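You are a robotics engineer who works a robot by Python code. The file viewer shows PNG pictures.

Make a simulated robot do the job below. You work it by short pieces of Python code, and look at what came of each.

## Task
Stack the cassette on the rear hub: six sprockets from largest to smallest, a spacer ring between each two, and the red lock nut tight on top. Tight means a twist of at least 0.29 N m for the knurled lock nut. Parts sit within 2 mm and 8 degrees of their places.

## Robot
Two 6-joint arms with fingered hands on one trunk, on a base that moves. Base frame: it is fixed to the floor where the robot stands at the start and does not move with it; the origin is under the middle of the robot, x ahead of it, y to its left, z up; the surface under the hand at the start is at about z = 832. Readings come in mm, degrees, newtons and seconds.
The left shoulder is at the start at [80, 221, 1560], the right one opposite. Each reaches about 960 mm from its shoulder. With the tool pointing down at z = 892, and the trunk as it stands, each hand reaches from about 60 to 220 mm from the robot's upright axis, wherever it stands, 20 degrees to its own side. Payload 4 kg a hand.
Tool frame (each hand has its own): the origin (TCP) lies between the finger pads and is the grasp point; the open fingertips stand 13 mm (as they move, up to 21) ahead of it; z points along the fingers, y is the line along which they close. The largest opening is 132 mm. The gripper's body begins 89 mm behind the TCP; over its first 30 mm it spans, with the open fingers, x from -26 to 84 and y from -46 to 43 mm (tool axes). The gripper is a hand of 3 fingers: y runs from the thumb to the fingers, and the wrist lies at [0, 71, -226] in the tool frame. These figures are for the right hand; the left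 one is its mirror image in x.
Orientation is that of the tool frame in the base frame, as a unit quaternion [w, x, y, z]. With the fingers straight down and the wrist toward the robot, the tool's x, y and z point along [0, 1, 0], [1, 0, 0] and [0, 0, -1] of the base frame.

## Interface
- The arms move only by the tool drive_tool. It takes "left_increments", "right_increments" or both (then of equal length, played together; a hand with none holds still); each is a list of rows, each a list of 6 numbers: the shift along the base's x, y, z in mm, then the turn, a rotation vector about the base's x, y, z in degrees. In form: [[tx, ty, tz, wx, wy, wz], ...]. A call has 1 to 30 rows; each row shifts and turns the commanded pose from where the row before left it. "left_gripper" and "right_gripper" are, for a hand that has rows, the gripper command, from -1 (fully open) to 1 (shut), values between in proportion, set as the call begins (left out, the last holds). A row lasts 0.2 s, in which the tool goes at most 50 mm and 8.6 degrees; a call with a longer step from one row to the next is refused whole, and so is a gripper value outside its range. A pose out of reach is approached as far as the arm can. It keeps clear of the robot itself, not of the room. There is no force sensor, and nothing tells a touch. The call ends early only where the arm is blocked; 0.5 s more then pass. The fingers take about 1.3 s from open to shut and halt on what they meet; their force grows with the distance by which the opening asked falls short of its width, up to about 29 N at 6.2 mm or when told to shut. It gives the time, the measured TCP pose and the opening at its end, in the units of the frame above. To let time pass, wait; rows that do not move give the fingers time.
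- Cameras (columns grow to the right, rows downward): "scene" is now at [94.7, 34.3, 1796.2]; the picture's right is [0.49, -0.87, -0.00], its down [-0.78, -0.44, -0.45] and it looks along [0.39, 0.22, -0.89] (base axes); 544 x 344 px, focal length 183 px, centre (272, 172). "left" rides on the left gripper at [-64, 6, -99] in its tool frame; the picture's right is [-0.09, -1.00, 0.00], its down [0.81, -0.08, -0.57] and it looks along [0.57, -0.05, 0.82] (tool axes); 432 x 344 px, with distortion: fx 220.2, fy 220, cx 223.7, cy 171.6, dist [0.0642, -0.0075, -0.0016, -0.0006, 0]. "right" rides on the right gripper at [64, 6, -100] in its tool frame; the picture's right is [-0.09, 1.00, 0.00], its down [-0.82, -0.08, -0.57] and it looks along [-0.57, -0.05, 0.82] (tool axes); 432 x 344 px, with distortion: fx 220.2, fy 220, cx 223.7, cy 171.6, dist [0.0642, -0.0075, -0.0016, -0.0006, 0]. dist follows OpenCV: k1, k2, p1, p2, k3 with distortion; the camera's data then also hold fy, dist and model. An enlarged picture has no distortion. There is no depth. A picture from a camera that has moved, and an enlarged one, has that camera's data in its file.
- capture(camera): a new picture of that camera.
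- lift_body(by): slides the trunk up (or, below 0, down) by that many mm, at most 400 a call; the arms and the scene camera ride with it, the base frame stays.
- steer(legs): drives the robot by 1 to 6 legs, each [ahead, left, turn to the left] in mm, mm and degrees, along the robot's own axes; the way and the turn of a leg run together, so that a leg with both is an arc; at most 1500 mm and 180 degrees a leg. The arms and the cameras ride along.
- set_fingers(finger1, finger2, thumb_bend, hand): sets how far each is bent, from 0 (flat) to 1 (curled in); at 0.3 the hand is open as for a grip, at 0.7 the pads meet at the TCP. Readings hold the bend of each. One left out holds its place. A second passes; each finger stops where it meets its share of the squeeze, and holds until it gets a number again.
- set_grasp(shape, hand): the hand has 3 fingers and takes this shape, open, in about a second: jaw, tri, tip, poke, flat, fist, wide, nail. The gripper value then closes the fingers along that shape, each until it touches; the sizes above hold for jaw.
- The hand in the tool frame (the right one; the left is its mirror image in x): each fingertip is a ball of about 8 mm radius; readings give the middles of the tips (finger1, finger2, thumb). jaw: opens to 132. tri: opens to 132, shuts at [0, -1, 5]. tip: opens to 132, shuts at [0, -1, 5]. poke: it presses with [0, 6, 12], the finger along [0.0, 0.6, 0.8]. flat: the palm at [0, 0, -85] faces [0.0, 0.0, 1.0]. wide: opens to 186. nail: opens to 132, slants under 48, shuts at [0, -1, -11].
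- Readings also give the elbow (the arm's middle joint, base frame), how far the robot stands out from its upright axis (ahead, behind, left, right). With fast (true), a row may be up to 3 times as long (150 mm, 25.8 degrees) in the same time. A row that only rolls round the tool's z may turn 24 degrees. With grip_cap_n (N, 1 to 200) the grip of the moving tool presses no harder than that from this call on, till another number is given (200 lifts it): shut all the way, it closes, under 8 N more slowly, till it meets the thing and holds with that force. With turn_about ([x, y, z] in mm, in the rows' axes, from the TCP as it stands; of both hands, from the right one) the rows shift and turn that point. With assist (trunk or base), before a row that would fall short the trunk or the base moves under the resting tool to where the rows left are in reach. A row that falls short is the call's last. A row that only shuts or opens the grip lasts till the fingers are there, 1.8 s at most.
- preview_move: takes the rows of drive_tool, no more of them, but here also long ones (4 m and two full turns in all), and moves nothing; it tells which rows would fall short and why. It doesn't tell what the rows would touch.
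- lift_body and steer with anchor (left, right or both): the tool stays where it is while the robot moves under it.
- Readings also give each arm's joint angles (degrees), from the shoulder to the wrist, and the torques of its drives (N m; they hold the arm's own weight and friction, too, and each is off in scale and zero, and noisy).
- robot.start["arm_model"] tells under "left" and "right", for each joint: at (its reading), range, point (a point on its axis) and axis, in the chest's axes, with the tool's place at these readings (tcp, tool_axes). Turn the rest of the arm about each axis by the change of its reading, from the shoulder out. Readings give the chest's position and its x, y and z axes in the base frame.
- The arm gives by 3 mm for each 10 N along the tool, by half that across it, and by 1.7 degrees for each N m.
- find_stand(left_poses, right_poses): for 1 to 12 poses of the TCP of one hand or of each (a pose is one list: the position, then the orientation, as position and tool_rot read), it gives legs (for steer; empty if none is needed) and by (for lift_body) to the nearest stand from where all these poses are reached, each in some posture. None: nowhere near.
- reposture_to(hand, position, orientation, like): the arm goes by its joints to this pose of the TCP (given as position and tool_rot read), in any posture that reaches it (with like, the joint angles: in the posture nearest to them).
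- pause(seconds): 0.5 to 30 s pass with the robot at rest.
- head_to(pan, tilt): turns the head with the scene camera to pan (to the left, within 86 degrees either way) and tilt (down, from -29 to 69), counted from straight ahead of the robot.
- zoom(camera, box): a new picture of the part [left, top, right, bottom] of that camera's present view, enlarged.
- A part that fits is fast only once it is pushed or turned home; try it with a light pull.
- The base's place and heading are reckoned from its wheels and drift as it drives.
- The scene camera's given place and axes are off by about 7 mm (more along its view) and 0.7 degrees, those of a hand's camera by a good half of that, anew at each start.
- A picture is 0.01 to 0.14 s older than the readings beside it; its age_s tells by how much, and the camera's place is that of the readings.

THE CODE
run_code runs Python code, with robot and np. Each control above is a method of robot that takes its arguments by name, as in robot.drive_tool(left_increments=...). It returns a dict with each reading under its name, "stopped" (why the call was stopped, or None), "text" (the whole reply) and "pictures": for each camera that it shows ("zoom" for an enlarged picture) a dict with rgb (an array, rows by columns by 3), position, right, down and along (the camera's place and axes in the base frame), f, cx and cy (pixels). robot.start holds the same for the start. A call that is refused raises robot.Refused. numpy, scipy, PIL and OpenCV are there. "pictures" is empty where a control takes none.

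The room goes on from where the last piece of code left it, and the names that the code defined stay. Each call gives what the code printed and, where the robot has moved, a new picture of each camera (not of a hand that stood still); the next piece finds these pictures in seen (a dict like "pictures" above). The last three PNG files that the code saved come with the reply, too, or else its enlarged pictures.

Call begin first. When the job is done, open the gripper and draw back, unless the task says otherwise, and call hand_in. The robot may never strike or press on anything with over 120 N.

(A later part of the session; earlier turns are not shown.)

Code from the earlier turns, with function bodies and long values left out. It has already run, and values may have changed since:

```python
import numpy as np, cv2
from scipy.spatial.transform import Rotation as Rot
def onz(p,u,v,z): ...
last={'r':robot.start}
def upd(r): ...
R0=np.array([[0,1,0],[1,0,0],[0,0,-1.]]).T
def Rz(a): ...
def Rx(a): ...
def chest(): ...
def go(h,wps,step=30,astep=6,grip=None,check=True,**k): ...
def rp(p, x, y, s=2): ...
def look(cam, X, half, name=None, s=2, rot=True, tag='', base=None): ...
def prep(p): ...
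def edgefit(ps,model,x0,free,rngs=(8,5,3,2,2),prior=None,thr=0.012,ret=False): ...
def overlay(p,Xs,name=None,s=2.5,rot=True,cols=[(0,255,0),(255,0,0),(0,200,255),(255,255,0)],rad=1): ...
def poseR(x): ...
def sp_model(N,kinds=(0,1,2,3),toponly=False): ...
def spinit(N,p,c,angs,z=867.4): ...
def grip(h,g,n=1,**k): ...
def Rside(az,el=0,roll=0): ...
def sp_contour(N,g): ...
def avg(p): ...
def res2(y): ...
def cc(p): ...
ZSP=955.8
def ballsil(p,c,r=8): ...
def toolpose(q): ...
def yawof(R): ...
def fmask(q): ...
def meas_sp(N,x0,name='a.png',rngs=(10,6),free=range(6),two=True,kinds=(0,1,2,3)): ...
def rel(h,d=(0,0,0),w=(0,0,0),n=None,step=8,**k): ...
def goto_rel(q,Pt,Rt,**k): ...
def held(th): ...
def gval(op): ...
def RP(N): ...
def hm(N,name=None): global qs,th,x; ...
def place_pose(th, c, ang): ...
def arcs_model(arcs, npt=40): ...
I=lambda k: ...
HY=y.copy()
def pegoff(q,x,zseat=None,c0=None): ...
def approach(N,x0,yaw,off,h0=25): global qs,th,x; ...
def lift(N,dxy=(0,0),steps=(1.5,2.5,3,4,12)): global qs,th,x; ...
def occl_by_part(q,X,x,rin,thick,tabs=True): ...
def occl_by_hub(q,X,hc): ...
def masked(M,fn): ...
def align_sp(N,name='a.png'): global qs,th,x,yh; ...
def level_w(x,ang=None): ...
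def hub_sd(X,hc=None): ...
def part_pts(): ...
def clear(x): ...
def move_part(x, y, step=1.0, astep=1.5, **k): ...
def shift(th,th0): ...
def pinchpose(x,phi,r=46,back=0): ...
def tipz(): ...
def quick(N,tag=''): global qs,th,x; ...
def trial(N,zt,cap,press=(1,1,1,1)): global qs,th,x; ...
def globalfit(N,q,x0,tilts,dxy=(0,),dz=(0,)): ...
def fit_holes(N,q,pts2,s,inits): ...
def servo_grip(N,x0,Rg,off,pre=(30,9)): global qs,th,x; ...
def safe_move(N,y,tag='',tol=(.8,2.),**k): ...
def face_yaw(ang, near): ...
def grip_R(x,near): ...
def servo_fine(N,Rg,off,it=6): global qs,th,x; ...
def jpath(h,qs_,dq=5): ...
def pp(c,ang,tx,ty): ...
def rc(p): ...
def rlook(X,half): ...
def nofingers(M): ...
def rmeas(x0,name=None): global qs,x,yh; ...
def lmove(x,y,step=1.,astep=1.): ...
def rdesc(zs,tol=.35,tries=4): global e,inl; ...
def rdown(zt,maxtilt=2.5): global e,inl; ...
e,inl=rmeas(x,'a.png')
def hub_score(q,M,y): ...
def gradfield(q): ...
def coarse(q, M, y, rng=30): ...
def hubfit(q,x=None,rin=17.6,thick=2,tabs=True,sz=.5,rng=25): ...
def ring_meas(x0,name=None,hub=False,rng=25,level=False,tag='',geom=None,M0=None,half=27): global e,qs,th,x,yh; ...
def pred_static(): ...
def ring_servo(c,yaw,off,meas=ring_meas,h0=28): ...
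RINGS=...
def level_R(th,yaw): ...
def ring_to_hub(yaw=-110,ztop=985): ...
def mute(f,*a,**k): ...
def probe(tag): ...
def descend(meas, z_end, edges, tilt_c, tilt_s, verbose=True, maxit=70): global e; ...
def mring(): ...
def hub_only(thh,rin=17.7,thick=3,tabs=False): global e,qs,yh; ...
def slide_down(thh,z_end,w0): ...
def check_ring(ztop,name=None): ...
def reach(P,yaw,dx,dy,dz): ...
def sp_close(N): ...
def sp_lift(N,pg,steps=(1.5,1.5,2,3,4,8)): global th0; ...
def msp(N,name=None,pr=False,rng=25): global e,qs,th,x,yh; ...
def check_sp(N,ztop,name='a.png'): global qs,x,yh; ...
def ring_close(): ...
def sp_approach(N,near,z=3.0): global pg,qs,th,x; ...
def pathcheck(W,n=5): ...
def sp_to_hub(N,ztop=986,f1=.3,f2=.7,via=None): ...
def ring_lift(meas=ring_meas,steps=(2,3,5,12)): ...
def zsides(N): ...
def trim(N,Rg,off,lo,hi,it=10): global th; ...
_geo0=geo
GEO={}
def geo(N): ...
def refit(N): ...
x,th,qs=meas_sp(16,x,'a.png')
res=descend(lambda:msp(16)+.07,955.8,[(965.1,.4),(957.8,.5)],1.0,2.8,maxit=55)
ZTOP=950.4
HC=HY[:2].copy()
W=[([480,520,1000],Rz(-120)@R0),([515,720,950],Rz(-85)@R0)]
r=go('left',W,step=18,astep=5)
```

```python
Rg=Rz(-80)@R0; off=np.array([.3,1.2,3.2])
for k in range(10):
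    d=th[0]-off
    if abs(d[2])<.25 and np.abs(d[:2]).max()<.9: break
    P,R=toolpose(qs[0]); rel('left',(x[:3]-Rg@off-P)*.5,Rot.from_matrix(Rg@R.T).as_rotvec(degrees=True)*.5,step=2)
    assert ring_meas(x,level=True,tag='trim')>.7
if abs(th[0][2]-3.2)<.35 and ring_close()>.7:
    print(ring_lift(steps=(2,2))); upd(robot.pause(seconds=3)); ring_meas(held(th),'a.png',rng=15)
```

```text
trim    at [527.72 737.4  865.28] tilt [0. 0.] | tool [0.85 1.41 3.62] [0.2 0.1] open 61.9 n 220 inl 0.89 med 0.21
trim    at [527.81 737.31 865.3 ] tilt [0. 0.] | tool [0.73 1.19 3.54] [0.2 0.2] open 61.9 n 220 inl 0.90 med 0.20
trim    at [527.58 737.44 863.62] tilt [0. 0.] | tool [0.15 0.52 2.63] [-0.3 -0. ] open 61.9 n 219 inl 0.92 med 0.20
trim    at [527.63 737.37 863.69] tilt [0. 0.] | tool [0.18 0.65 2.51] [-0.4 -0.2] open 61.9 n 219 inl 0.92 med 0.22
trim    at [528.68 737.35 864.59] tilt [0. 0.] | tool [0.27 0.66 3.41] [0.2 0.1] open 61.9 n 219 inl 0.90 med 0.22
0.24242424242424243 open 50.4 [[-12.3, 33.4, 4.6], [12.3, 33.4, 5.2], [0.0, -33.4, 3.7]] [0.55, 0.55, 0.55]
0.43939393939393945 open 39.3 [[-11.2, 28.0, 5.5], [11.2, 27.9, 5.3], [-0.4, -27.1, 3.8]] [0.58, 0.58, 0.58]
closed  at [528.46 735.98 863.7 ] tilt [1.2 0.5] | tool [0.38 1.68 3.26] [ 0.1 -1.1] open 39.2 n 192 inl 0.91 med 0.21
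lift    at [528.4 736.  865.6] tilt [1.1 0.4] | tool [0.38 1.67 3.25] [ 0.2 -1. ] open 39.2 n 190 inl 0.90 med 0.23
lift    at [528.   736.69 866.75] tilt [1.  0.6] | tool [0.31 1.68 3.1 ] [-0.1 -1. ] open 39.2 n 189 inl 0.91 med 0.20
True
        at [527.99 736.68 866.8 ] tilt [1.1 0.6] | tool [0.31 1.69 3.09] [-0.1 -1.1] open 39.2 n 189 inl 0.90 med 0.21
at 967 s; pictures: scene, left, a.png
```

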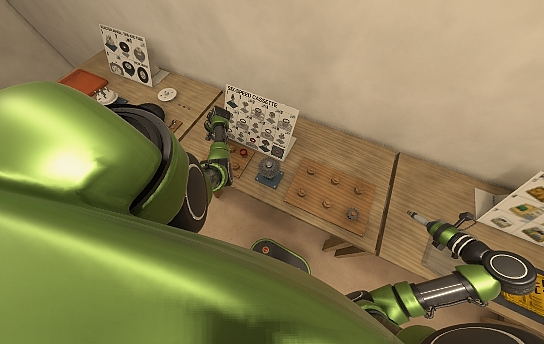

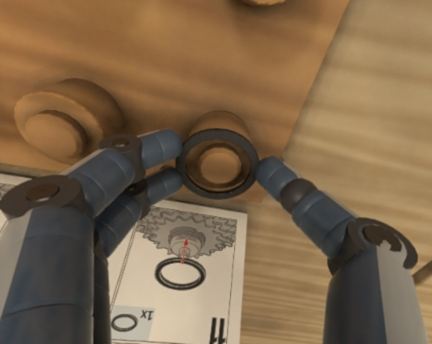

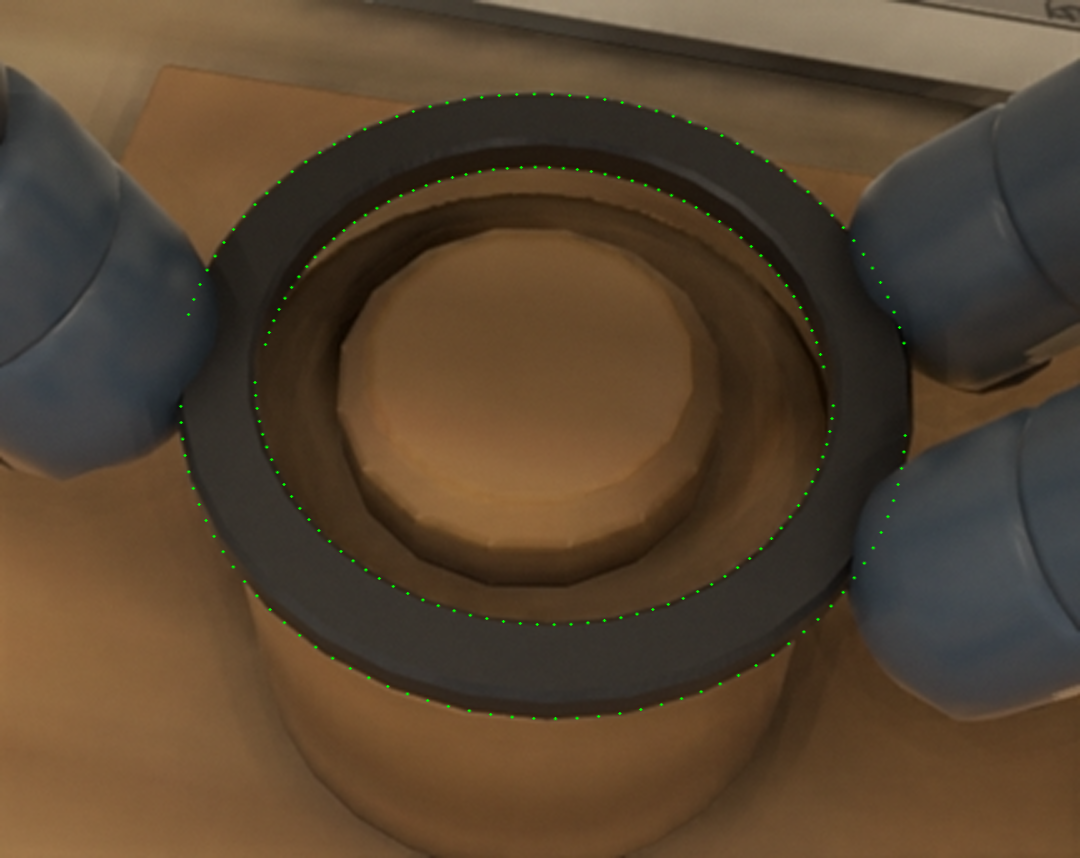

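```python
if ring_lift(steps=(4,6,12)):
    ring_to_hub(-125,985)
    xx=held(th); rel('left',np.r_[HC-xx[:2],976-xx[2]],step=3)
    print(ring_meas(held(th),'a.png',hub=True,rng=14))
```

```text
lift    at [527.73 736.49 872.56] tilt [1.1 0.5] | tool [0.3  1.67 3.09] [ 0. -1.] open 39.2 n 194 inl 0.92 med 0.19
lift    at [528.68 736.87 879.67] tilt [ 0.8 -0.5] | tool [0.16 1.18 2.9 ] [ 0.9 -0.5] open 39.3 n 194 inl 0.92 med 0.18
lift    at [527.2  736.73 890.26] tilt [ 0.7 -0.3] | tool [0.15 1.17 2.81] [ 0.7 -0.6] open 39.3 n 193 inl 0.94 med 0.17
        off [0.57 2.57] top z 977.53 | hub [-0.64 -0.51  0.32] n 138 inl 1.00 med 0.09 | tilt [-0.5 -0.2] | tool [0.29 1.16 2.91] [ 0.8 -0.5] open 39.2 n 188 inl 0.91 med 0.19
0.91
at 979 s; pictures: scene, left, a.png
```

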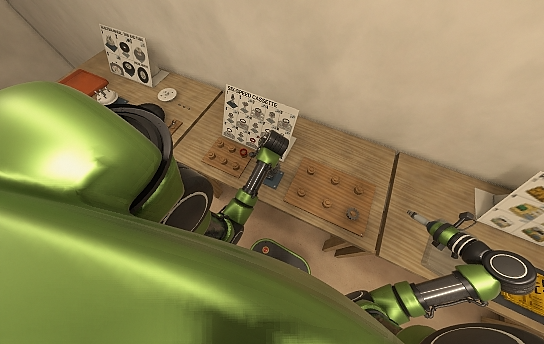

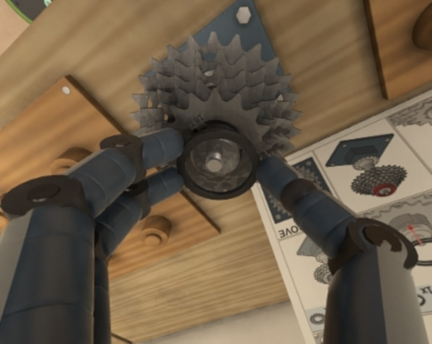

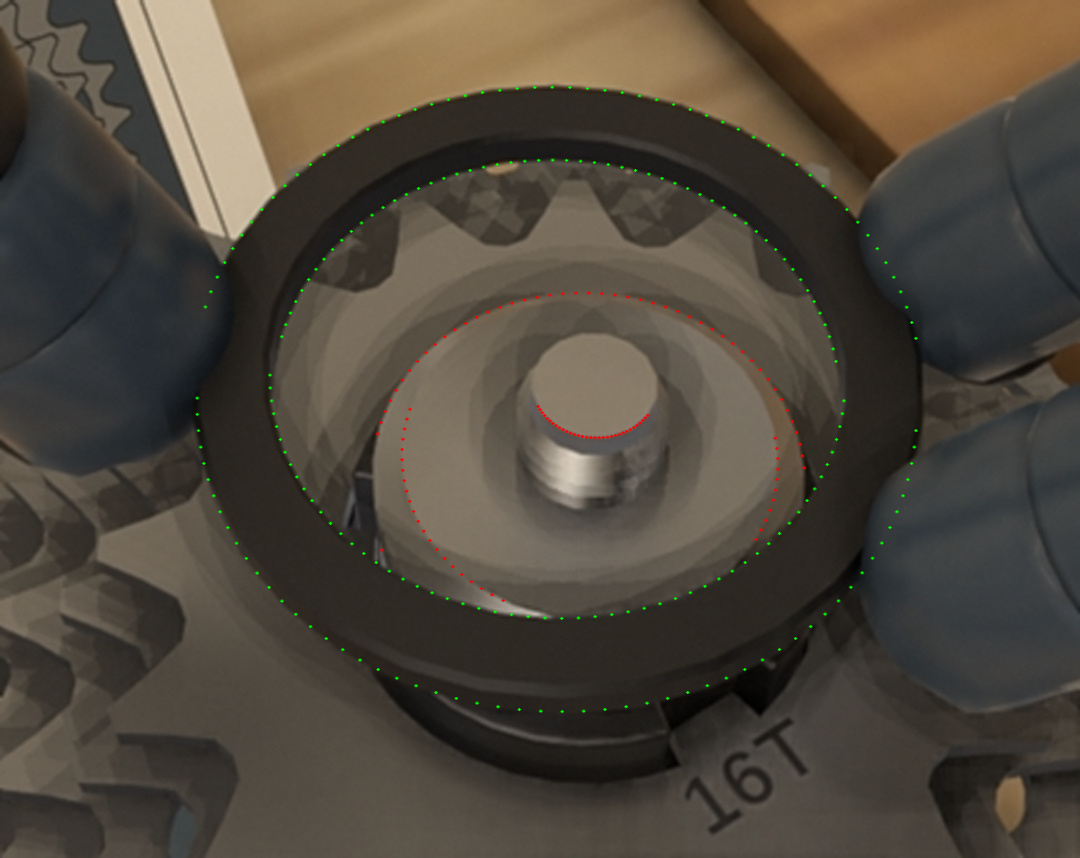

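```python
HY[:2]=yh[:2]; HC=HY[:2].copy()
def hover(meas,z,tol,ztol=.5,it=30,gn=.45):
    inl=meas(); t0=th
    for k in range(it):
        sh=shift(th,t0); o=np.hypot(*e[:2])
        print('%2d off %5.2f %5.2f z %.2f | shift %.2f tilt %.1f | world tilt %s inl %.2f open %.1f'%(k,*e,*sh,x[4:6].round(1),inl,last['r']['left_opening']))
        if inl<.72 or sh[0]>1.5 or sh[1]>6: return False
        if o<tol and abs(e[2]-z)<ztol: return True
        rel('left',np.r_[-e[:2]*gn,np.clip((z-e[2])*.5,-1.5,1)],step=.7); inl=meas()
    return False
res=descend(mring,962.5,[(ZSP+5,.6)],3.5,7,maxit=20); print(res)
print(hover(mring,961.0,.25,.45))
ring_meas(held(th),'a.png',hub=True,rng=10)
```

```text
0 off  0.57  2.58 z 977.52 | hand shift 0.00 tilt 0.0 | inl 0.90 open 39.2
 1 off  0.03  0.31 z 976.80 | hand shift 0.11 tilt 0.1 | inl 0.88 open 39.2
 2 off  1.35 -0.42 z 971.29 | hand shift 0.10 tilt 0.1 | inl 0.84 open 39.2
 3 off  0.01 -0.36 z 968.84 | hand shift 0.15 tilt 0.1 | inl 0.82 open 39.2
 4 off -0.75  0.13 z 964.73 | hand shift 0.12 tilt 0.2 | inl 0.83 open 39.2
 5 off -0.15  0.42 z 964.02 | hand shift 0.10 tilt 0.1 | inl 0.85 open 39.2
 6 off -0.16  0.85 z 962.80 | hand shift 0.37 tilt 0.2 | inl 0.79 open 39.2
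done
 0 off -0.14  0.81 z 962.74 | shift 0.00 tilt 0.0 | world tilt [-0.5 -0.2] inl 0.80 open 39.2
 1 off -0.09  0.08 z 962.21 | shift 0.22 tilt 0.4 | world tilt [-0.9 -0.3] inl 0.84 open 39.3
 2 off  0.14 -0.46 z 962.01 | shift 0.31 tilt 0.3 | world tilt [-0.7 -0.4] inl 0.87 open 39.3
 3 off  0.23 -0.73 z 961.95 | shift 0.31 tilt 0.3 | world tilt [-0.7 -0.5] inl 0.86 open 39.7
 4 off  0.36 -0.10 z 961.89 | shift 0.25 tilt 0.2 | world tilt [-0.6 -0.4] inl 0.86 open 39.7
 5 off  0.27 -0.18 z 961.90 | shift 0.26 tilt 0.3 | world tilt [-0.6 -0.3] inl 0.85 open 39.7
 6 off  0.20 -0.26 z 961.95 | shift 0.21 tilt 0.2 | world tilt [-0.5 -0.4] inl 0.85 open 39.7
 7 off  0.10 -0.03 z 961.63 | shift 0.27 tilt 0.2 | world tilt [-0.5 -0.4] inl 0.85 open 39.7
 8 off  0.09  0.02 z 961.58 | shift 0.29 tilt 0.3 | world tilt [-0.6 -0.4] inl 0.82 open 39.7
 9 off  0.05 -0.07 z 961.63 | shift 0.28 tilt 0.2 | world tilt [-0.6 -0.3] inl 0.87 open 39.7
10 off  0.07 -0.14 z 961.56 | shift 0.33 tilt 0.3 | world tilt [-0.6 -0.3] inl 0.88 open 39.7
11 off  0.37 -0.12 z 961.52 | shift 0.18 tilt 0.1 | world tilt [-0.4 -0.3] inl 0.84 open 39.8
12 off  0.39  0.01 z 961.50 | shift 0.13 tilt 0.1 | world tilt [-0.4 -0.4] inl 0.82 open 39.7
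13 off  0.38  0.11 z 961.56 | shift 0.24 tilt 0.2 | world tilt [-0.3 -0.5] inl 0.83 open 39.8
14 off  0.41  0.18 z 961.50 | shift 0.25 tilt 0.2 | world tilt [-0.3 -0.5] inl 0.83 open 39.8
15 off  0.44  0.18 z 961.44 | shift 0.28 tilt 0.1 | world tilt [-0.3 -0.5] inl 0.83 open 39.9
16 off  0.38  0.06 z 961.41 | shift 0.32 tilt 0.1 | world tilt [-0.4 -0.4] inl 0.82 open 40.5
17 off  0.42 -0.04 z 961.36 | shift 0.29 tilt 0.2 | world tilt [-0.5 -0.6] inl 0.84 open 40.5
18 off  0.35 -0.10 z 961.29 | shift 0.31 tilt 0.2 | world tilt [-0.6 -0.6] inl 0.82 open 40.5
19 off  0.14 -0.02 z 961.46 | shift 0.40 tilt 0.4 | world tilt [-0.5 -0.3] inl 0.81 open 40.5
20 off  0.10 -0.07 z 961.28 | shift 0.33 tilt 0.2 | world tilt [-0.4 -0.5] inl 0.83 open 40.5
True
        off [ 0.09 -0.07] top z 961.29 | hub [ 0.05  1.05 -0.22] n 194 inl 0.93 med 0.15 | tilt [-0.4 -0.5] | tool [0.24 0.99 2.45] [ 0.7 -0.3] open 40.5 n 151 inl 0.83 med 0.24
at 993 s; pictures: scene, left, a.png
```

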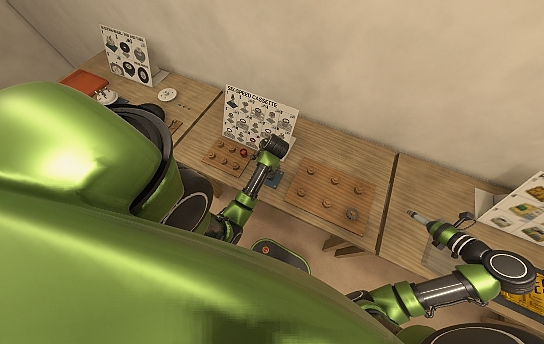

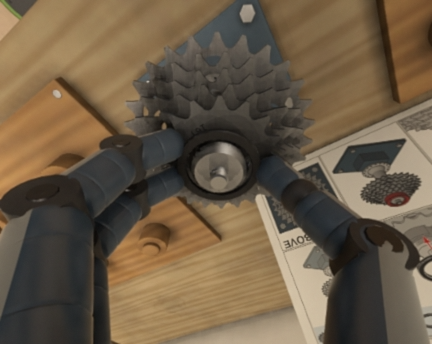

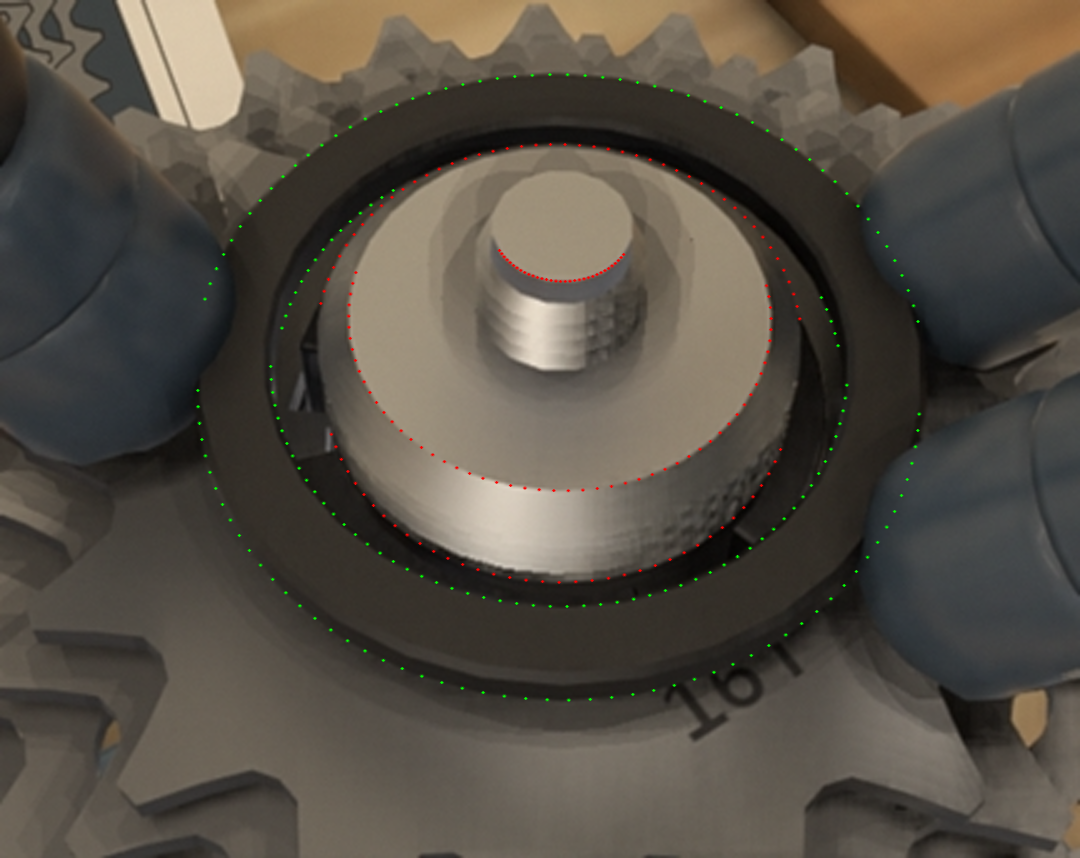

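```python
for k in range(4):
    rel('left',[0,0,1.],step=.5); inl=mring(); print(e.round(2),inl,last['r']['left_opening'],th[0].round(2))
    if e[2]>962.1: break
print(hover(mring,962.3,.25,.5,it=14))
```

```text
[  0.19   0.08 961.42] 0.83 40.5 [0.2  0.97 2.4 ]
[  0.1   -0.01 961.53] 0.84 40.5 [0.24 0.94 2.48]
[  0.05  -0.19 961.51] 0.83 40.4 [0.32 0.86 2.63]
[ -0.47  -0.21 961.64] 0.86 40.4 [0.27 0.74 2.57]
 0 off -0.48 -0.20 z 961.65 | shift 0.00 tilt 0.0 | world tilt [-0.9 -0.3] inl 0.82 open 40.4
 1 off -0.78 -0.13 z 961.46 | shift 0.14 tilt 0.1 | world tilt [-0.9 -0.4] inl 0.87 open 40.4
 2 off -0.82  0.09 z 961.64 | shift 0.02 tilt 0.1 | world tilt [-1.  -0.2] inl 0.85 open 40.4
 3 off -1.17  0.45 z 961.69 | shift 0.19 tilt 0.4 | world tilt [-1.1 -0.5] inl 0.84 open 40.3
 4 off -1.16  0.65 z 961.71 | shift 0.08 tilt 0.3 | world tilt [-0.9 -0.4] inl 0.81 open 40.3
 5 off -0.78  0.42 z 961.45 | shift 0.29 tilt 0.5 | world tilt [-1.2 -0.5] inl 0.81 open 40.3
 6 off -0.55  0.22 z 961.77 | shift 0.12 tilt 0.3 | world tilt [-1.  -0.4] inl 0.84 open 40.3
 7 off  0.11 -0.07 z 962.12 | shift 0.15 tilt 0.4 | world tilt [-1.  -0.4] inl 0.85 open 40.2
True
at 998 s; pictures: scene, 3250_zoom.png, 3253_zoom.png, 3256_zoom.png
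```

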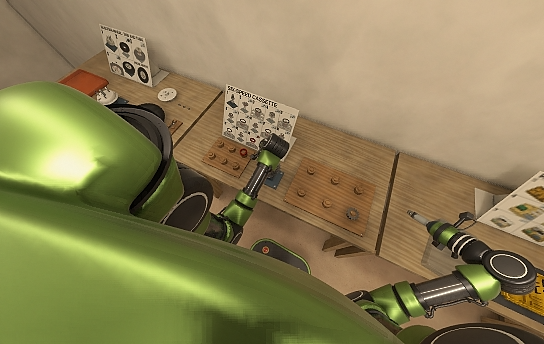

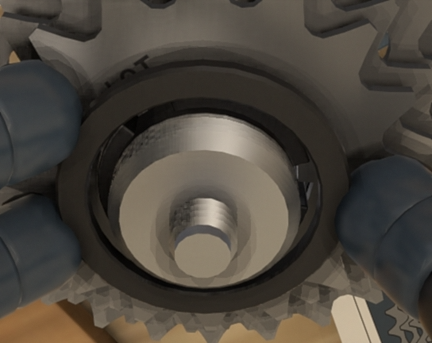

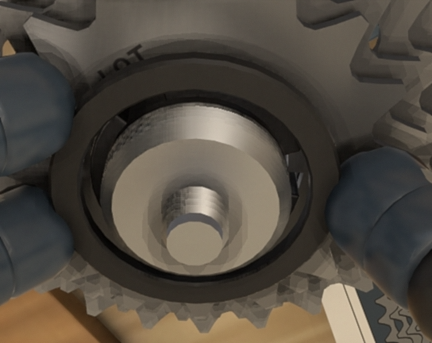

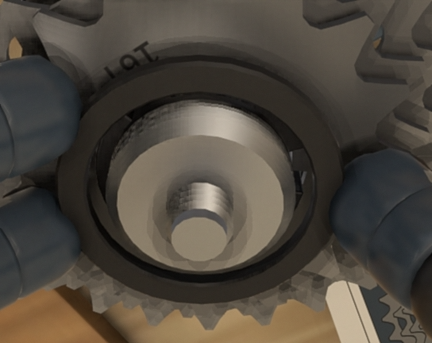

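```python
grip('left',gval(54),1); upd(robot.pause(seconds=.6))
rel('left',[0,0,16],step=4)
check_ring(ZTOP+3,'a.png')
```

```text
0.18181818181818177 open 54.8 [[-12.6, 34.9, 4.8], [12.5, 33.2, 5.0], [0.0, -37.0, 3.9]] [0.54, 0.54, 0.53]
ring at assumed top 953.4: offset [ 0.03 -0.19] n 78 inl 0.87 med 0.31 | hub [-0.49  0.47  0.98] n 198 inl 0.99 med 0.11
at 1001 s; pictures: scene, left, a.png
```

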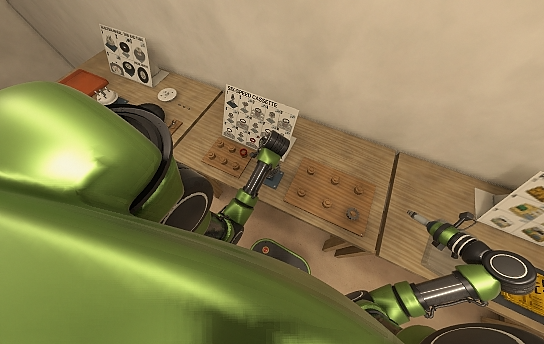

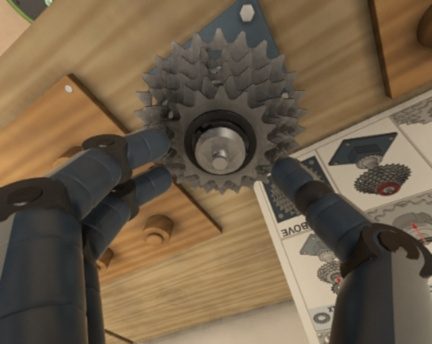

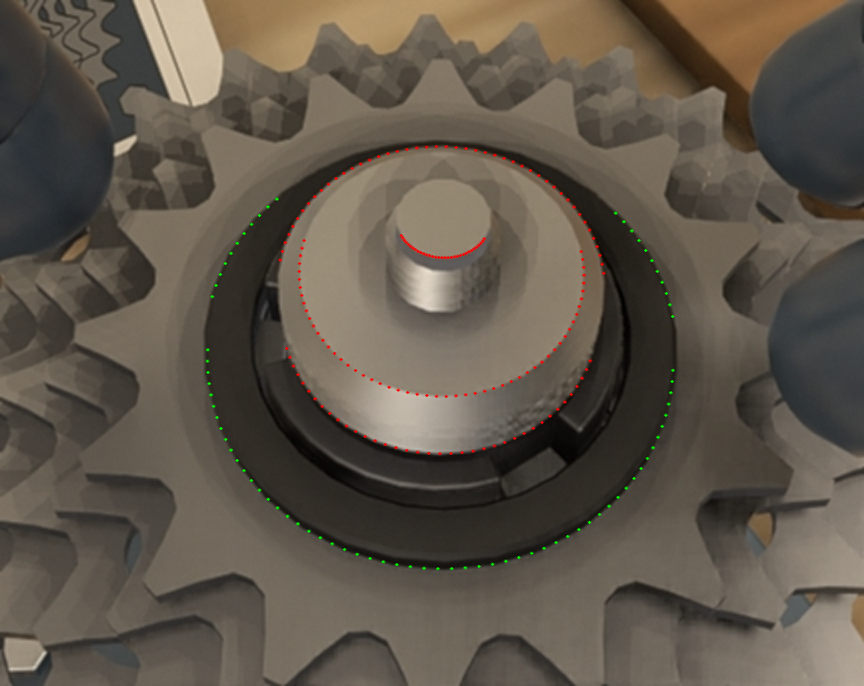

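```python
rel('left',[0,0,30],step=10)
cp0,cR0=chest(); q_now=np.array(last['r']['left_joint angles']); print(cp0,last['r']['robot x, y, heading'])
by0=last['r']['robot x, y, heading'][1]
for dx in (0,-30):
 for by in (121,60,10):
  for dz in (-30,0,30):
    s='dx %d y %d dz %d '%(dx,by,dz)
    for P,yw in [([497,-77,865],-95),([497,-77,900],-95),([497,-77,865],-65),([497,-77,895],-65),([494,386,960],-161),([494,386,960],-131)]:
        err,q=reach(P,yw,dx,by-by0,dz); s+=' %d@%d: %.0f %.0f %.0f %.0f|'%(P[2],yw,err,q[3],q[5],q[6])
    print(s)
```

```text
[  35.3  119.1 1485.8] [35.0, 121.0, 0.1]
dx 0 y 121 dz -30  865@-95: 0 22 -101 -41| 900@-95: 0 39 -111 -47| 865@-65: 8 12 -103 -15| 895@-65: 0 20 -111 -16| 960@-161: 0 121 -75 -166| 960@-131: 0 118 -87 -135|
dx 0 y 121 dz 0  865@-95: 9 12 -93 -37| 900@-95: 0 26 -103 -42| 865@-65: 19 12 -99 -14| 895@-65: 8 12 -103 -15| 960@-161: 0 117 -70 -165| 960@-131: 0 114 -82 -133|
dx 0 y 121 dz 30  865@-95: 20 12 -88 -36| 900@-95: 7 12 -93 -38| 865@-65: 30 12 -94 -14| 895@-65: 19 12 -99 -14| 960@-161: 0 113 -65 -164| 960@-131: 0 110 -78 -130|
dx 0 y 60 dz -30  865@-95: 0 52 -111 -51| 900@-95: 9 59 -115 -55| 865@-65: 9 35 -115 -22| 895@-65: 25 24 -115 -21| 960@-161: 11 120 -74 -172| 960@-131: 0 118 -82 -144|
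dx 0 y 60 dz 0  865@-95: 0 43 -106 -48| 900@-95: 0 53 -112 -52| 865@-65: 0 31 -110 -20| 895@-65: 9 35 -115 -22| 960@-161: 10 116 -69 -172| 960@-131: 0 114 -78 -142|
dx 0 y 60 dz 30  865@-95: 0 30 -98 -43| 900@-95: 0 45 -107 -48| 865@-65: 5 12 -97 -17| 895@-65: 0 31 -110 -20| 960@-161: 8 112 -64 -172| 960@-131: 0 110 -73 -139|
dx 0 y 10 dz -30  865@-95: 0 64 -114 -57| 900@-95: 15 71 -115 -62| 865@-65: 29 38 -115 -27| 895@-65: 45 19 -115 -25| 960@-161: 32 118 -73 -172| 960@-131: 0 116 -79 -151|
dx 0 y 10 dz 0  865@-95: 0 57 -109 -54| 900@-95: 0 65 -114 -58| 865@-65: 7 46 -115 -26| 895@-65: 29 38 -115 -27| 960@-161: 30 114 -68 -172| 960@-131: 0 112 -75 -149|
dx 0 y 10 dz 30  865@-95: 0 49 -103 -51| 900@-95: 0 59 -110 -54| 865@-65: 0 39 -110 -24| 895@-65: 7 46 -115 -26| 960@-161: 28 109 -63 -172| 960@-131: 0 108 -70 -147|
dx -30 y 121 dz -30  865@-95: 9 12 -94 -40| 900@-95: 0 23 -104 -45| 865@-65: 20 12 -101 -17| 895@-65: 10 12 -105 -17| 960@-161: 0 117 -75 -166| 960@-131: 0 114 -86 -135|
dx -30 y 121 dz 0  865@-95: 19 12 -90 -39| 900@-95: 7 12 -95 -41| 865@-65: 30 12 -97 -16| 895@-65: 20 12 -101 -17| 960@-161: 0 113 -70 -165| 960@-131: 0 110 -82 -133|
dx -30 y 121 dz 30  865@-95: 31 12 -86 -37| 900@-95: 18 12 -91 -39| 865@-65: 41 12 -92 -15| 895@-65: 30 12 -97 -16| 960@-161: 0 109 -65 -164| 960@-131: 0 106 -77 -130|
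dx -30 y 60 dz -30  865@-95: 0 43 -107 -51| 900@-95: 0 52 -113 -55| 865@-65: 0 28 -111 -23| 895@-65: 10 29 -115 -24| 960@-161: 8 115 -74 -172| 960@-131: 0 113 -82 -143|
dx -30 y 60 dz 0  865@-95: 0 30 -100 -47| 900@-95: 0 44 -108 -52| 865@-65: 6 12 -100 -20| 895@-65: 0 28 -111 -23| 960@-161: 7 111 -69 -172| 960@-131: 0 109 -78 -141|
dx -30 y 60 dz 30  865@-95: 5 12 -88 -41| 900@-95: 0 33 -101 -48| 865@-65: 17 12 -95 -19| 895@-65: 6 12 -100 -20| 960@-161: 5 107 -64 -172| 960@-131: 0 105 -73 -139|
dx -30 y 10 dz -30  865@-95: 0 57 -110 -58| 900@-95: 2 64 -115 -62| 865@-65: 13 40 -115 -28| 895@-65: 31 27 -115 -28| 960@-161: 28 113 -73 -172| 960@-131: 0 111 -79 -149|
dx -30 y 10 dz 0  865@-95: 0 49 -105 -54| 900@-95: 0 58 -111 -58| 865@-65: 0 38 -112 -27| 895@-65: 13 40 -115 -28| 960@-161: 26 109 -68 -172| 960@-131: 0 107 -75 -147|
dx -30 y 10 dz 30  865@-95: 0 39 -99 -50| 900@-95: 0 51 -106 -55| 865@-65: 0 20 -101 -23| 895@-65: 0 38 -112 -27| 960@-161: 25 105 -63 -172| 960@-131: 0 103 -70 -146|
at 1002 s; pictures: scene, left
```

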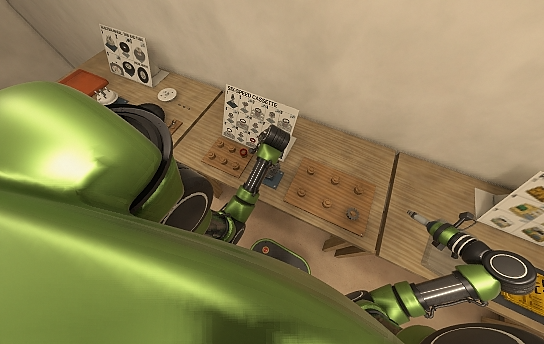

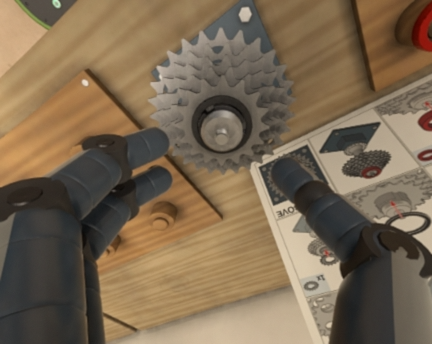

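```python
r=upd(robot.lift_body(by=25)); print(r['chest position'])
r=upd(robot.steer(legs=[[-20,-111,0]])); print(r['robot x, y, heading'],r['stopped'],r['left_position'],r['right_position'],r['chest position'])
grip('left',gval(75),1,grip_cap_n=10)
W=[([490,60,980],Rz(-115)@R0),([497,-70,925],Rz(-90)@R0),([497,-77,893],Rz(-75)@R0@Rx(-.5))]
assert pathcheck(W)<1
r=go('left',W,step=16,astep=5); assert r is not None
q=fmask(cc(look('left',[497,-77,862.4],44,'b.png')))
```

```text
[35.2, 119.3, 1509.6]
[10.9, 8.3, -0.1] None [472.8, 269.5, 1037.6] [477.9, -365.0, 1100.0] [14.7, 4.1, 1509.4]
-0.13636363636363646 open 73.3 [[-11.6, 45.0, 5.3], [11.9, 44.1, 5.0], [-0.1, -46.5, 3.9]] [0.47, 0.48, 0.48]
path worst 0.0 max joints [ 42.  33.   0. 117.  42. 114. 124.] end [ -41.   33.    0.   47.  -22. -112.  -36.]
at 1012 s; pictures: scene, right, left, b.png
```

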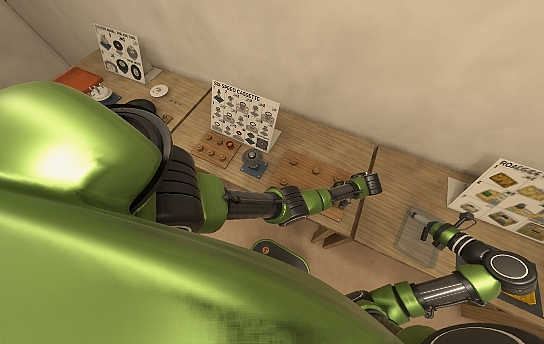

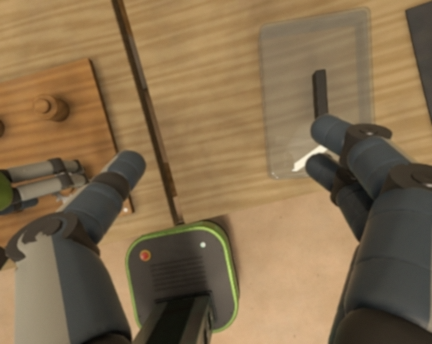

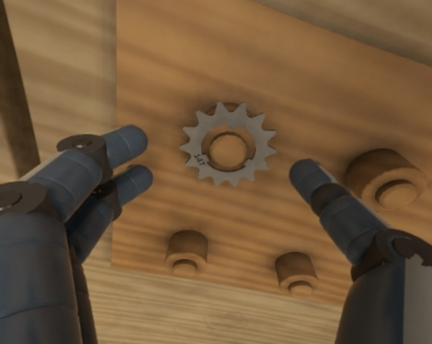

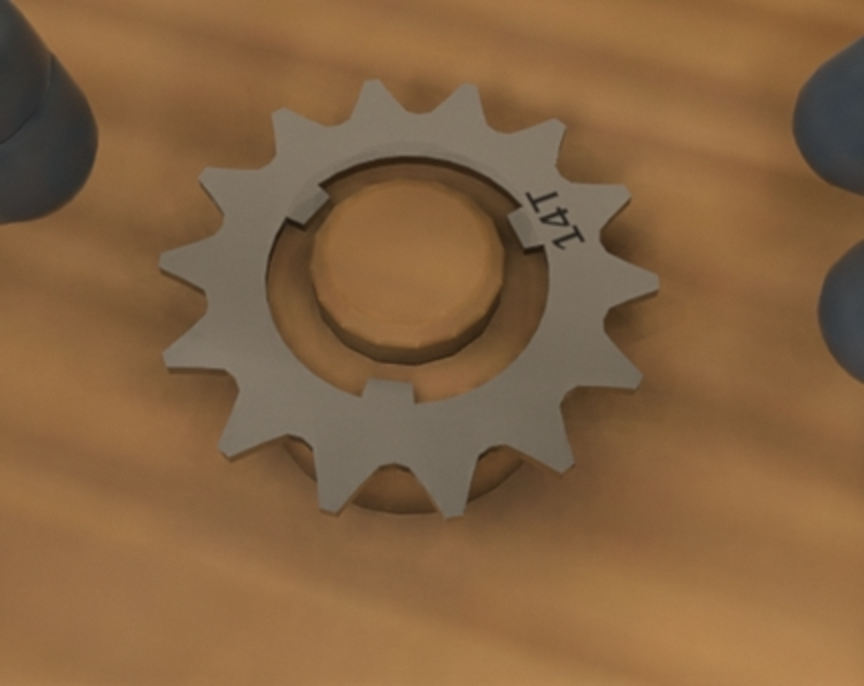

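```python
GEO[14]=geo(16)
c=onz(q,*rp(q,408,277,2),862.4); print(c)
xi,info=spinit(14,q,c,np.arange(-65,-20,4),z=862.4); print(xi[:6].round(2),info)
x,th,qs=meas_sp(14,xi,None,rngs=(8,5)); refit(14); x,th,qs=meas_sp(14,x,'a.png',rngs=(5,))
```

```text
[499.43959934 -71.84934891 862.4       ]
[500.2  -71.47 862.4  -20.93   0.     0.  ] n 290 inl 0.56 med 0.66
sp 14 [499.83 -71.6  863.34 -20.93  -0.04  -0.06] n 464 inl 0.74 med 0.21 | in tool [ 3.73 -5.   30.65] normal [-0.    -0.009  1.   ] yaw -75.1
[499.82 -71.59 863.34 -20.94   0.    -0.19] [-3.63 -3.12 -0.57  2.92  0.15  0.3   0.43] n 463 inl 0.78 med 0.20
sp 14 [499.7  -71.66 863.56 -20.94  -0.04  -0.02] n 464 inl 0.80 med 0.21 | in tool [ 3.6  -4.98 30.43] normal [-0.001 -0.009  1.   ] yaw -75.1
at 1012 s; pictures: a.png
```

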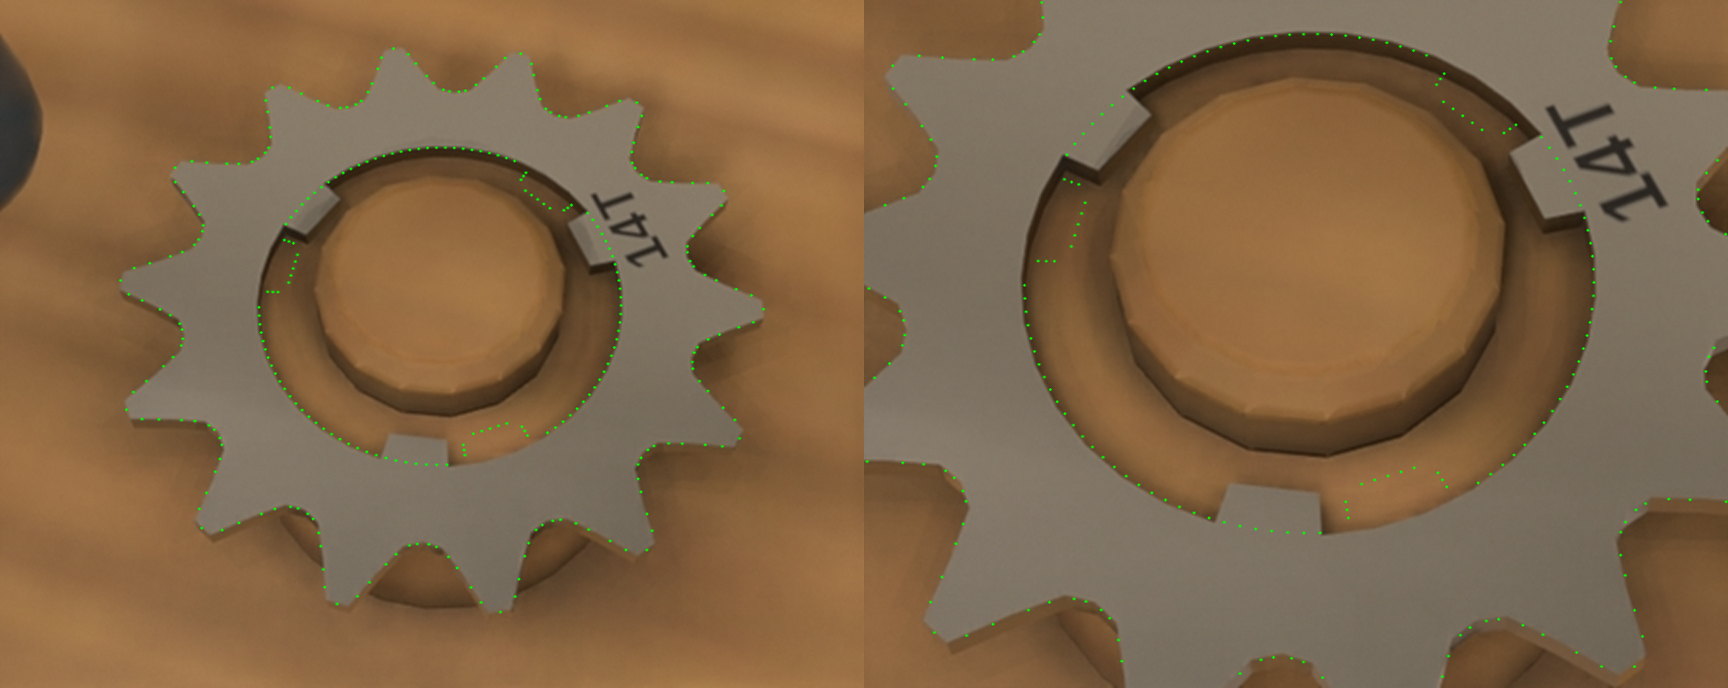

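```python
x[3]-=360/14
x,th,qs=meas_sp(14,x,None,rngs=(5,)); refit(14); x,th,qs=meas_sp(14,x,None,rngs=(5,))
Rg=grip_R(x,-62); off=np.array([.3,.5,3.3])
print(pathcheck([(x[:3]-Rg@off+[0,0,10],Rg),(x[:3]-Rg@off,Rg),(x[:3]-Rg@off+[0,0,14],Rz(-10)@Rg),(x[:3]-Rg@off+[0,0,14],Rz(-60)@Rg)]))
goto_rel(qs[0],x[:3]-Rg@off+[0,0,10],Rg,step=5)
x,th,qs=meas_sp(14,x,None,rngs=(12,6),two=False)
Rg=grip_R(x,-62); print(servo_fine(14,Rg,off,3)); ok=trim(14,Rg,[.3,.5,3.25],2.68,3.3,14); print(ok)
x,th,qs=meas_sp(14,x,'a.png'); pg=pegoff(qs[1],x); print(last['r']['left_joint angles'])
```

```text
sp 14 [499.65 -71.68 863.64 -46.66  -0.03  -0.09] n 521 inl 0.86 med 0.24 | in tool [ 3.54 -4.97 30.36] normal [ 0.    -0.009  1.   ] yaw -75.1
[499.64 -71.67 863.64 -46.65   0.06  -0.29] [-3.7  -3.19 -0.62  2.82  0.15  0.3   0.43] n 522 inl 0.91 med 0.22
sp 14 [499.5  -71.73 863.91 -46.66  -0.03  -0.07] n 524 inl 0.95 med 0.18 | in tool [ 3.38 -4.96 30.08] normal [ 0.    -0.009  1.   ] yaw -75.1
yaw -61.7
path worst 0.0 max joints [ 44.  36.   0.  62.  38. 113.  77.] end [-44.  22.   0.  62. -38. -93. -77.]
6.130033109064307e-08
 move [  1.59   5.72 -16.83] [-0.02  0.01 13.47]
sp 14 [500.06 -71.59 862.06 -46.67   0.05  -0.06] n 305 inl 1.00 med 0.11 | in tool [-0.71 -0.36 12.95] normal [-0.    -0.004  1.   ] yaw -61.6
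yaw -61.7
servo      z 862.7 | finger side 2.97 thumb side 2.37 roll -0.0 | xy [1.09 1.15] open 73.3 inl 1.00
servo      z 862.7 | finger side 3.68 thumb side 3.04 roll -0.0 | xy [0.82 0.69] open 73.3 inl 1.00
True
True
sp 14 [499.74 -70.9  862.71 -46.7    0.09  -0.  ] n 531 inl 0.96 med 0.18 | in tool [0.81 0.68 3.34] normal [ 0.    -0.012  1.   ] yaw -61.6
   peg [499.58 -70.94 862.71] n 38 inl 0.76 med 0.36 part-peg [0.17 0.04]
[-39.5, 35.1, 0.0, 38.8, -14.8, -110.3, -22.6]
at 1015 s; pictures: scene, left, a.png
```

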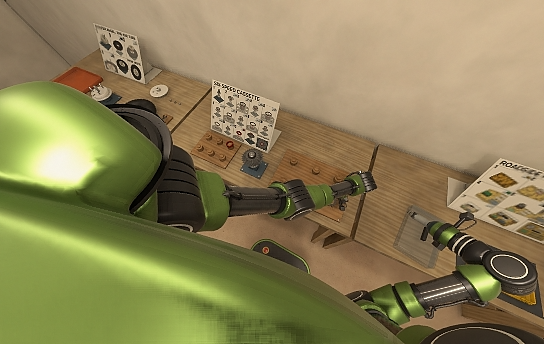

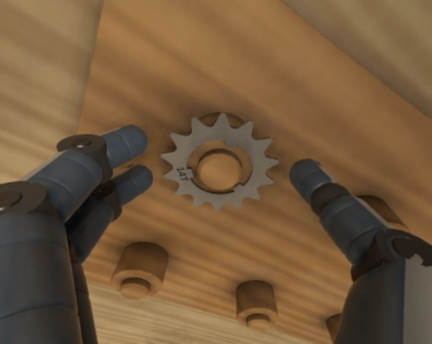

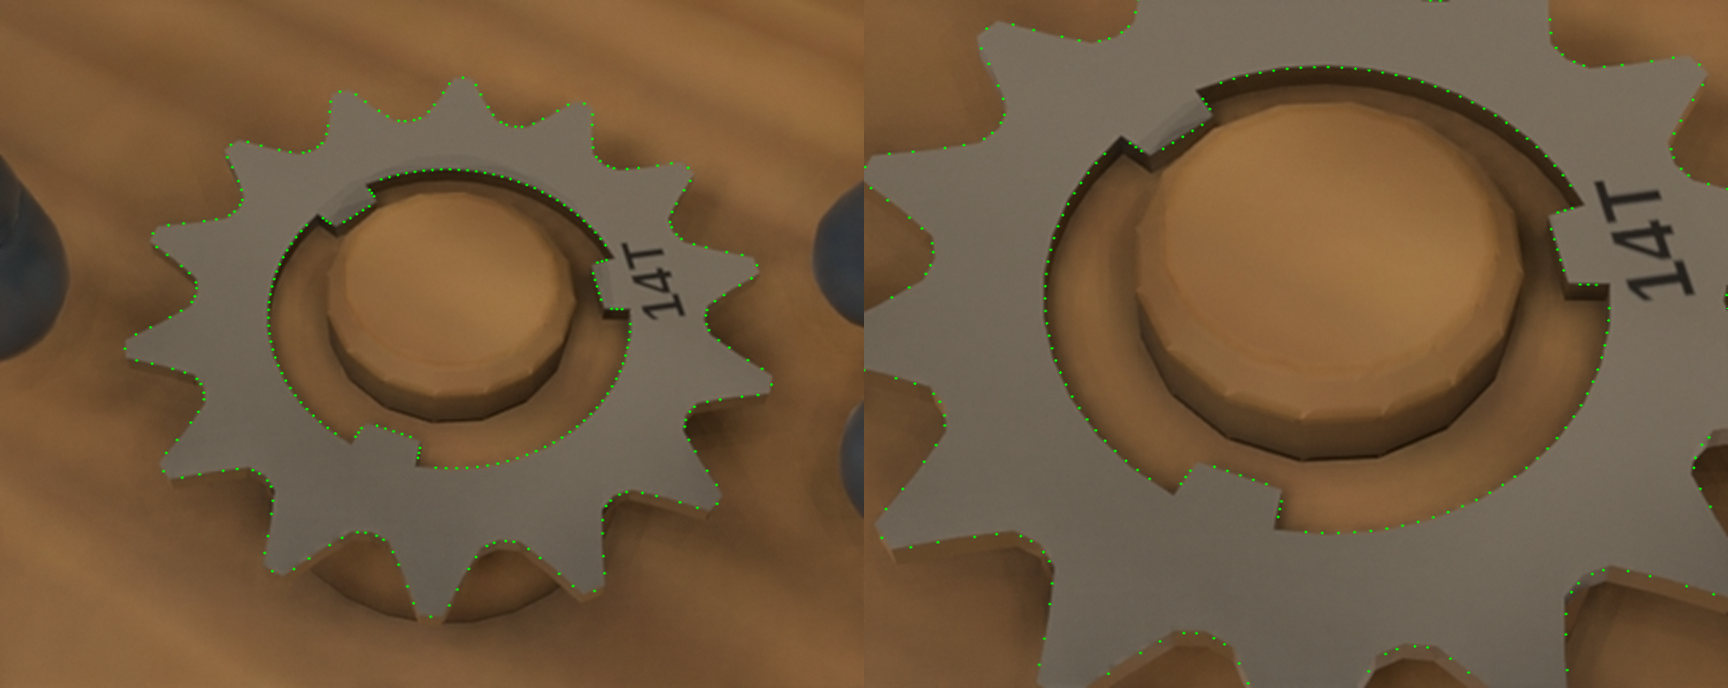

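```python
P,R=toolpose(qs[0])
for nm,g,kinds in [('refit',geo(14),(0,1,2)),('orig',_geo0(14),(0,1,2)),('orig teeth',_geo0(14),(0,)),('refit teeth',geo(14),(0,)),('bore',geo(14),(1,2))]:
    for QQ in (qs[:1],qs):
        y,info=edgefit(QQ,sp_model(14,kinds),np.r_[x[:6],g],[0,1,2,3],(3,2,2)); print(nm,len(QQ),(R.T@(y[:3]-P)).round(2),info)
```

```text
refit 1 [0.83 0.68 3.39] n 305 inl 1.00 med 0.11
refit 2 [0.81 0.68 3.33] n 531 inl 0.96 med 0.18
orig 1 [1.29 0.65 4.03] n 305 inl 0.84 med 0.22
orig 2 [1.33 0.66 4.04] n 527 inl 0.66 med 0.30
orig teeth 1 [1.39 0.65 4.17] n 182 inl 0.99 med 0.08
orig teeth 2 [1.47 0.63 4.23] n 284 inl 0.96 med 0.12
refit teeth 1 [0.88 0.68 3.44] n 182 inl 0.99 med 0.06
refit teeth 2 [0.94 0.66 3.47] n 285 inl 0.99 med 0.11
bore 1 [0.71 0.69 3.26] n 123 inl 1.00 med 0.09
bore 2 [0.66 0.67 3.12] n 246 inl 0.99 med 0.16
at 1015 s; pictures: none, as the robot has not moved
```

```python
inl=sp_close(14); zf,zt=zsides(14)
if inl>.85 and 1.9<zt<3.4 and 2.4<zf<4.4:
    print(sp_lift(14,pg,(1.5,1.5)))
    upd(robot.drive_tool(left_increments=[[0,0,0,0,0,0]]*10)); quick(14,'hold')
hm(14,'a.png')
```

```text
0.07464724341782336 open 60.0 [[-11.8, 38.1, 5.3], [12.1, 37.9, 5.3], [0.5, -38.9, 4.0]] [0.52, 0.52, 0.52]
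pre        z 862.6 | finger side 3.93 thumb side 3.28 roll -0.0 | xy [0.46 0.65] open 60.5 inl 0.99
0.25646542523600513 open 53.7 [[-11.7, 35.9, 4.6], [11.8, 35.0, 4.8], [1.0, -34.5, 3.2]] [0.54, 0.54, 0.53]
closed     z 862.9 | finger side 3.89 thumb side 2.69 roll -0.7 | xy [0.59 0.77] open 53.7 inl 0.98
lift       z 865.0 | finger side 3.94 thumb side 2.71 roll -0.9 | xy [0.62 0.78] open 53.7 inl 0.99
lift       z 866.1 | finger side 3.94 thumb side 2.71 roll -0.9 | xy [0.63 0.78] open 53.7 inl 0.98
True
hold       z 866.2 | finger side 3.93 thumb side 2.70 roll -0.9 | xy [0.63 0.78] open 53.7 inl 0.98
sp 14 [499.76 -71.9  866.17 -46.67   0.21   1.  ] n 512 inl 0.95 med 0.18 | in tool [0.65 0.77 3.31] normal [-0.016 -0.022  1.   ] yaw -61.6
   open 53.7 [[-11.7, 35.9, 4.6], [11.8, 35.0, 4.8], [1.0, -34.5, 3.2]]
at 1022 s; pictures: scene, left, a.png
```

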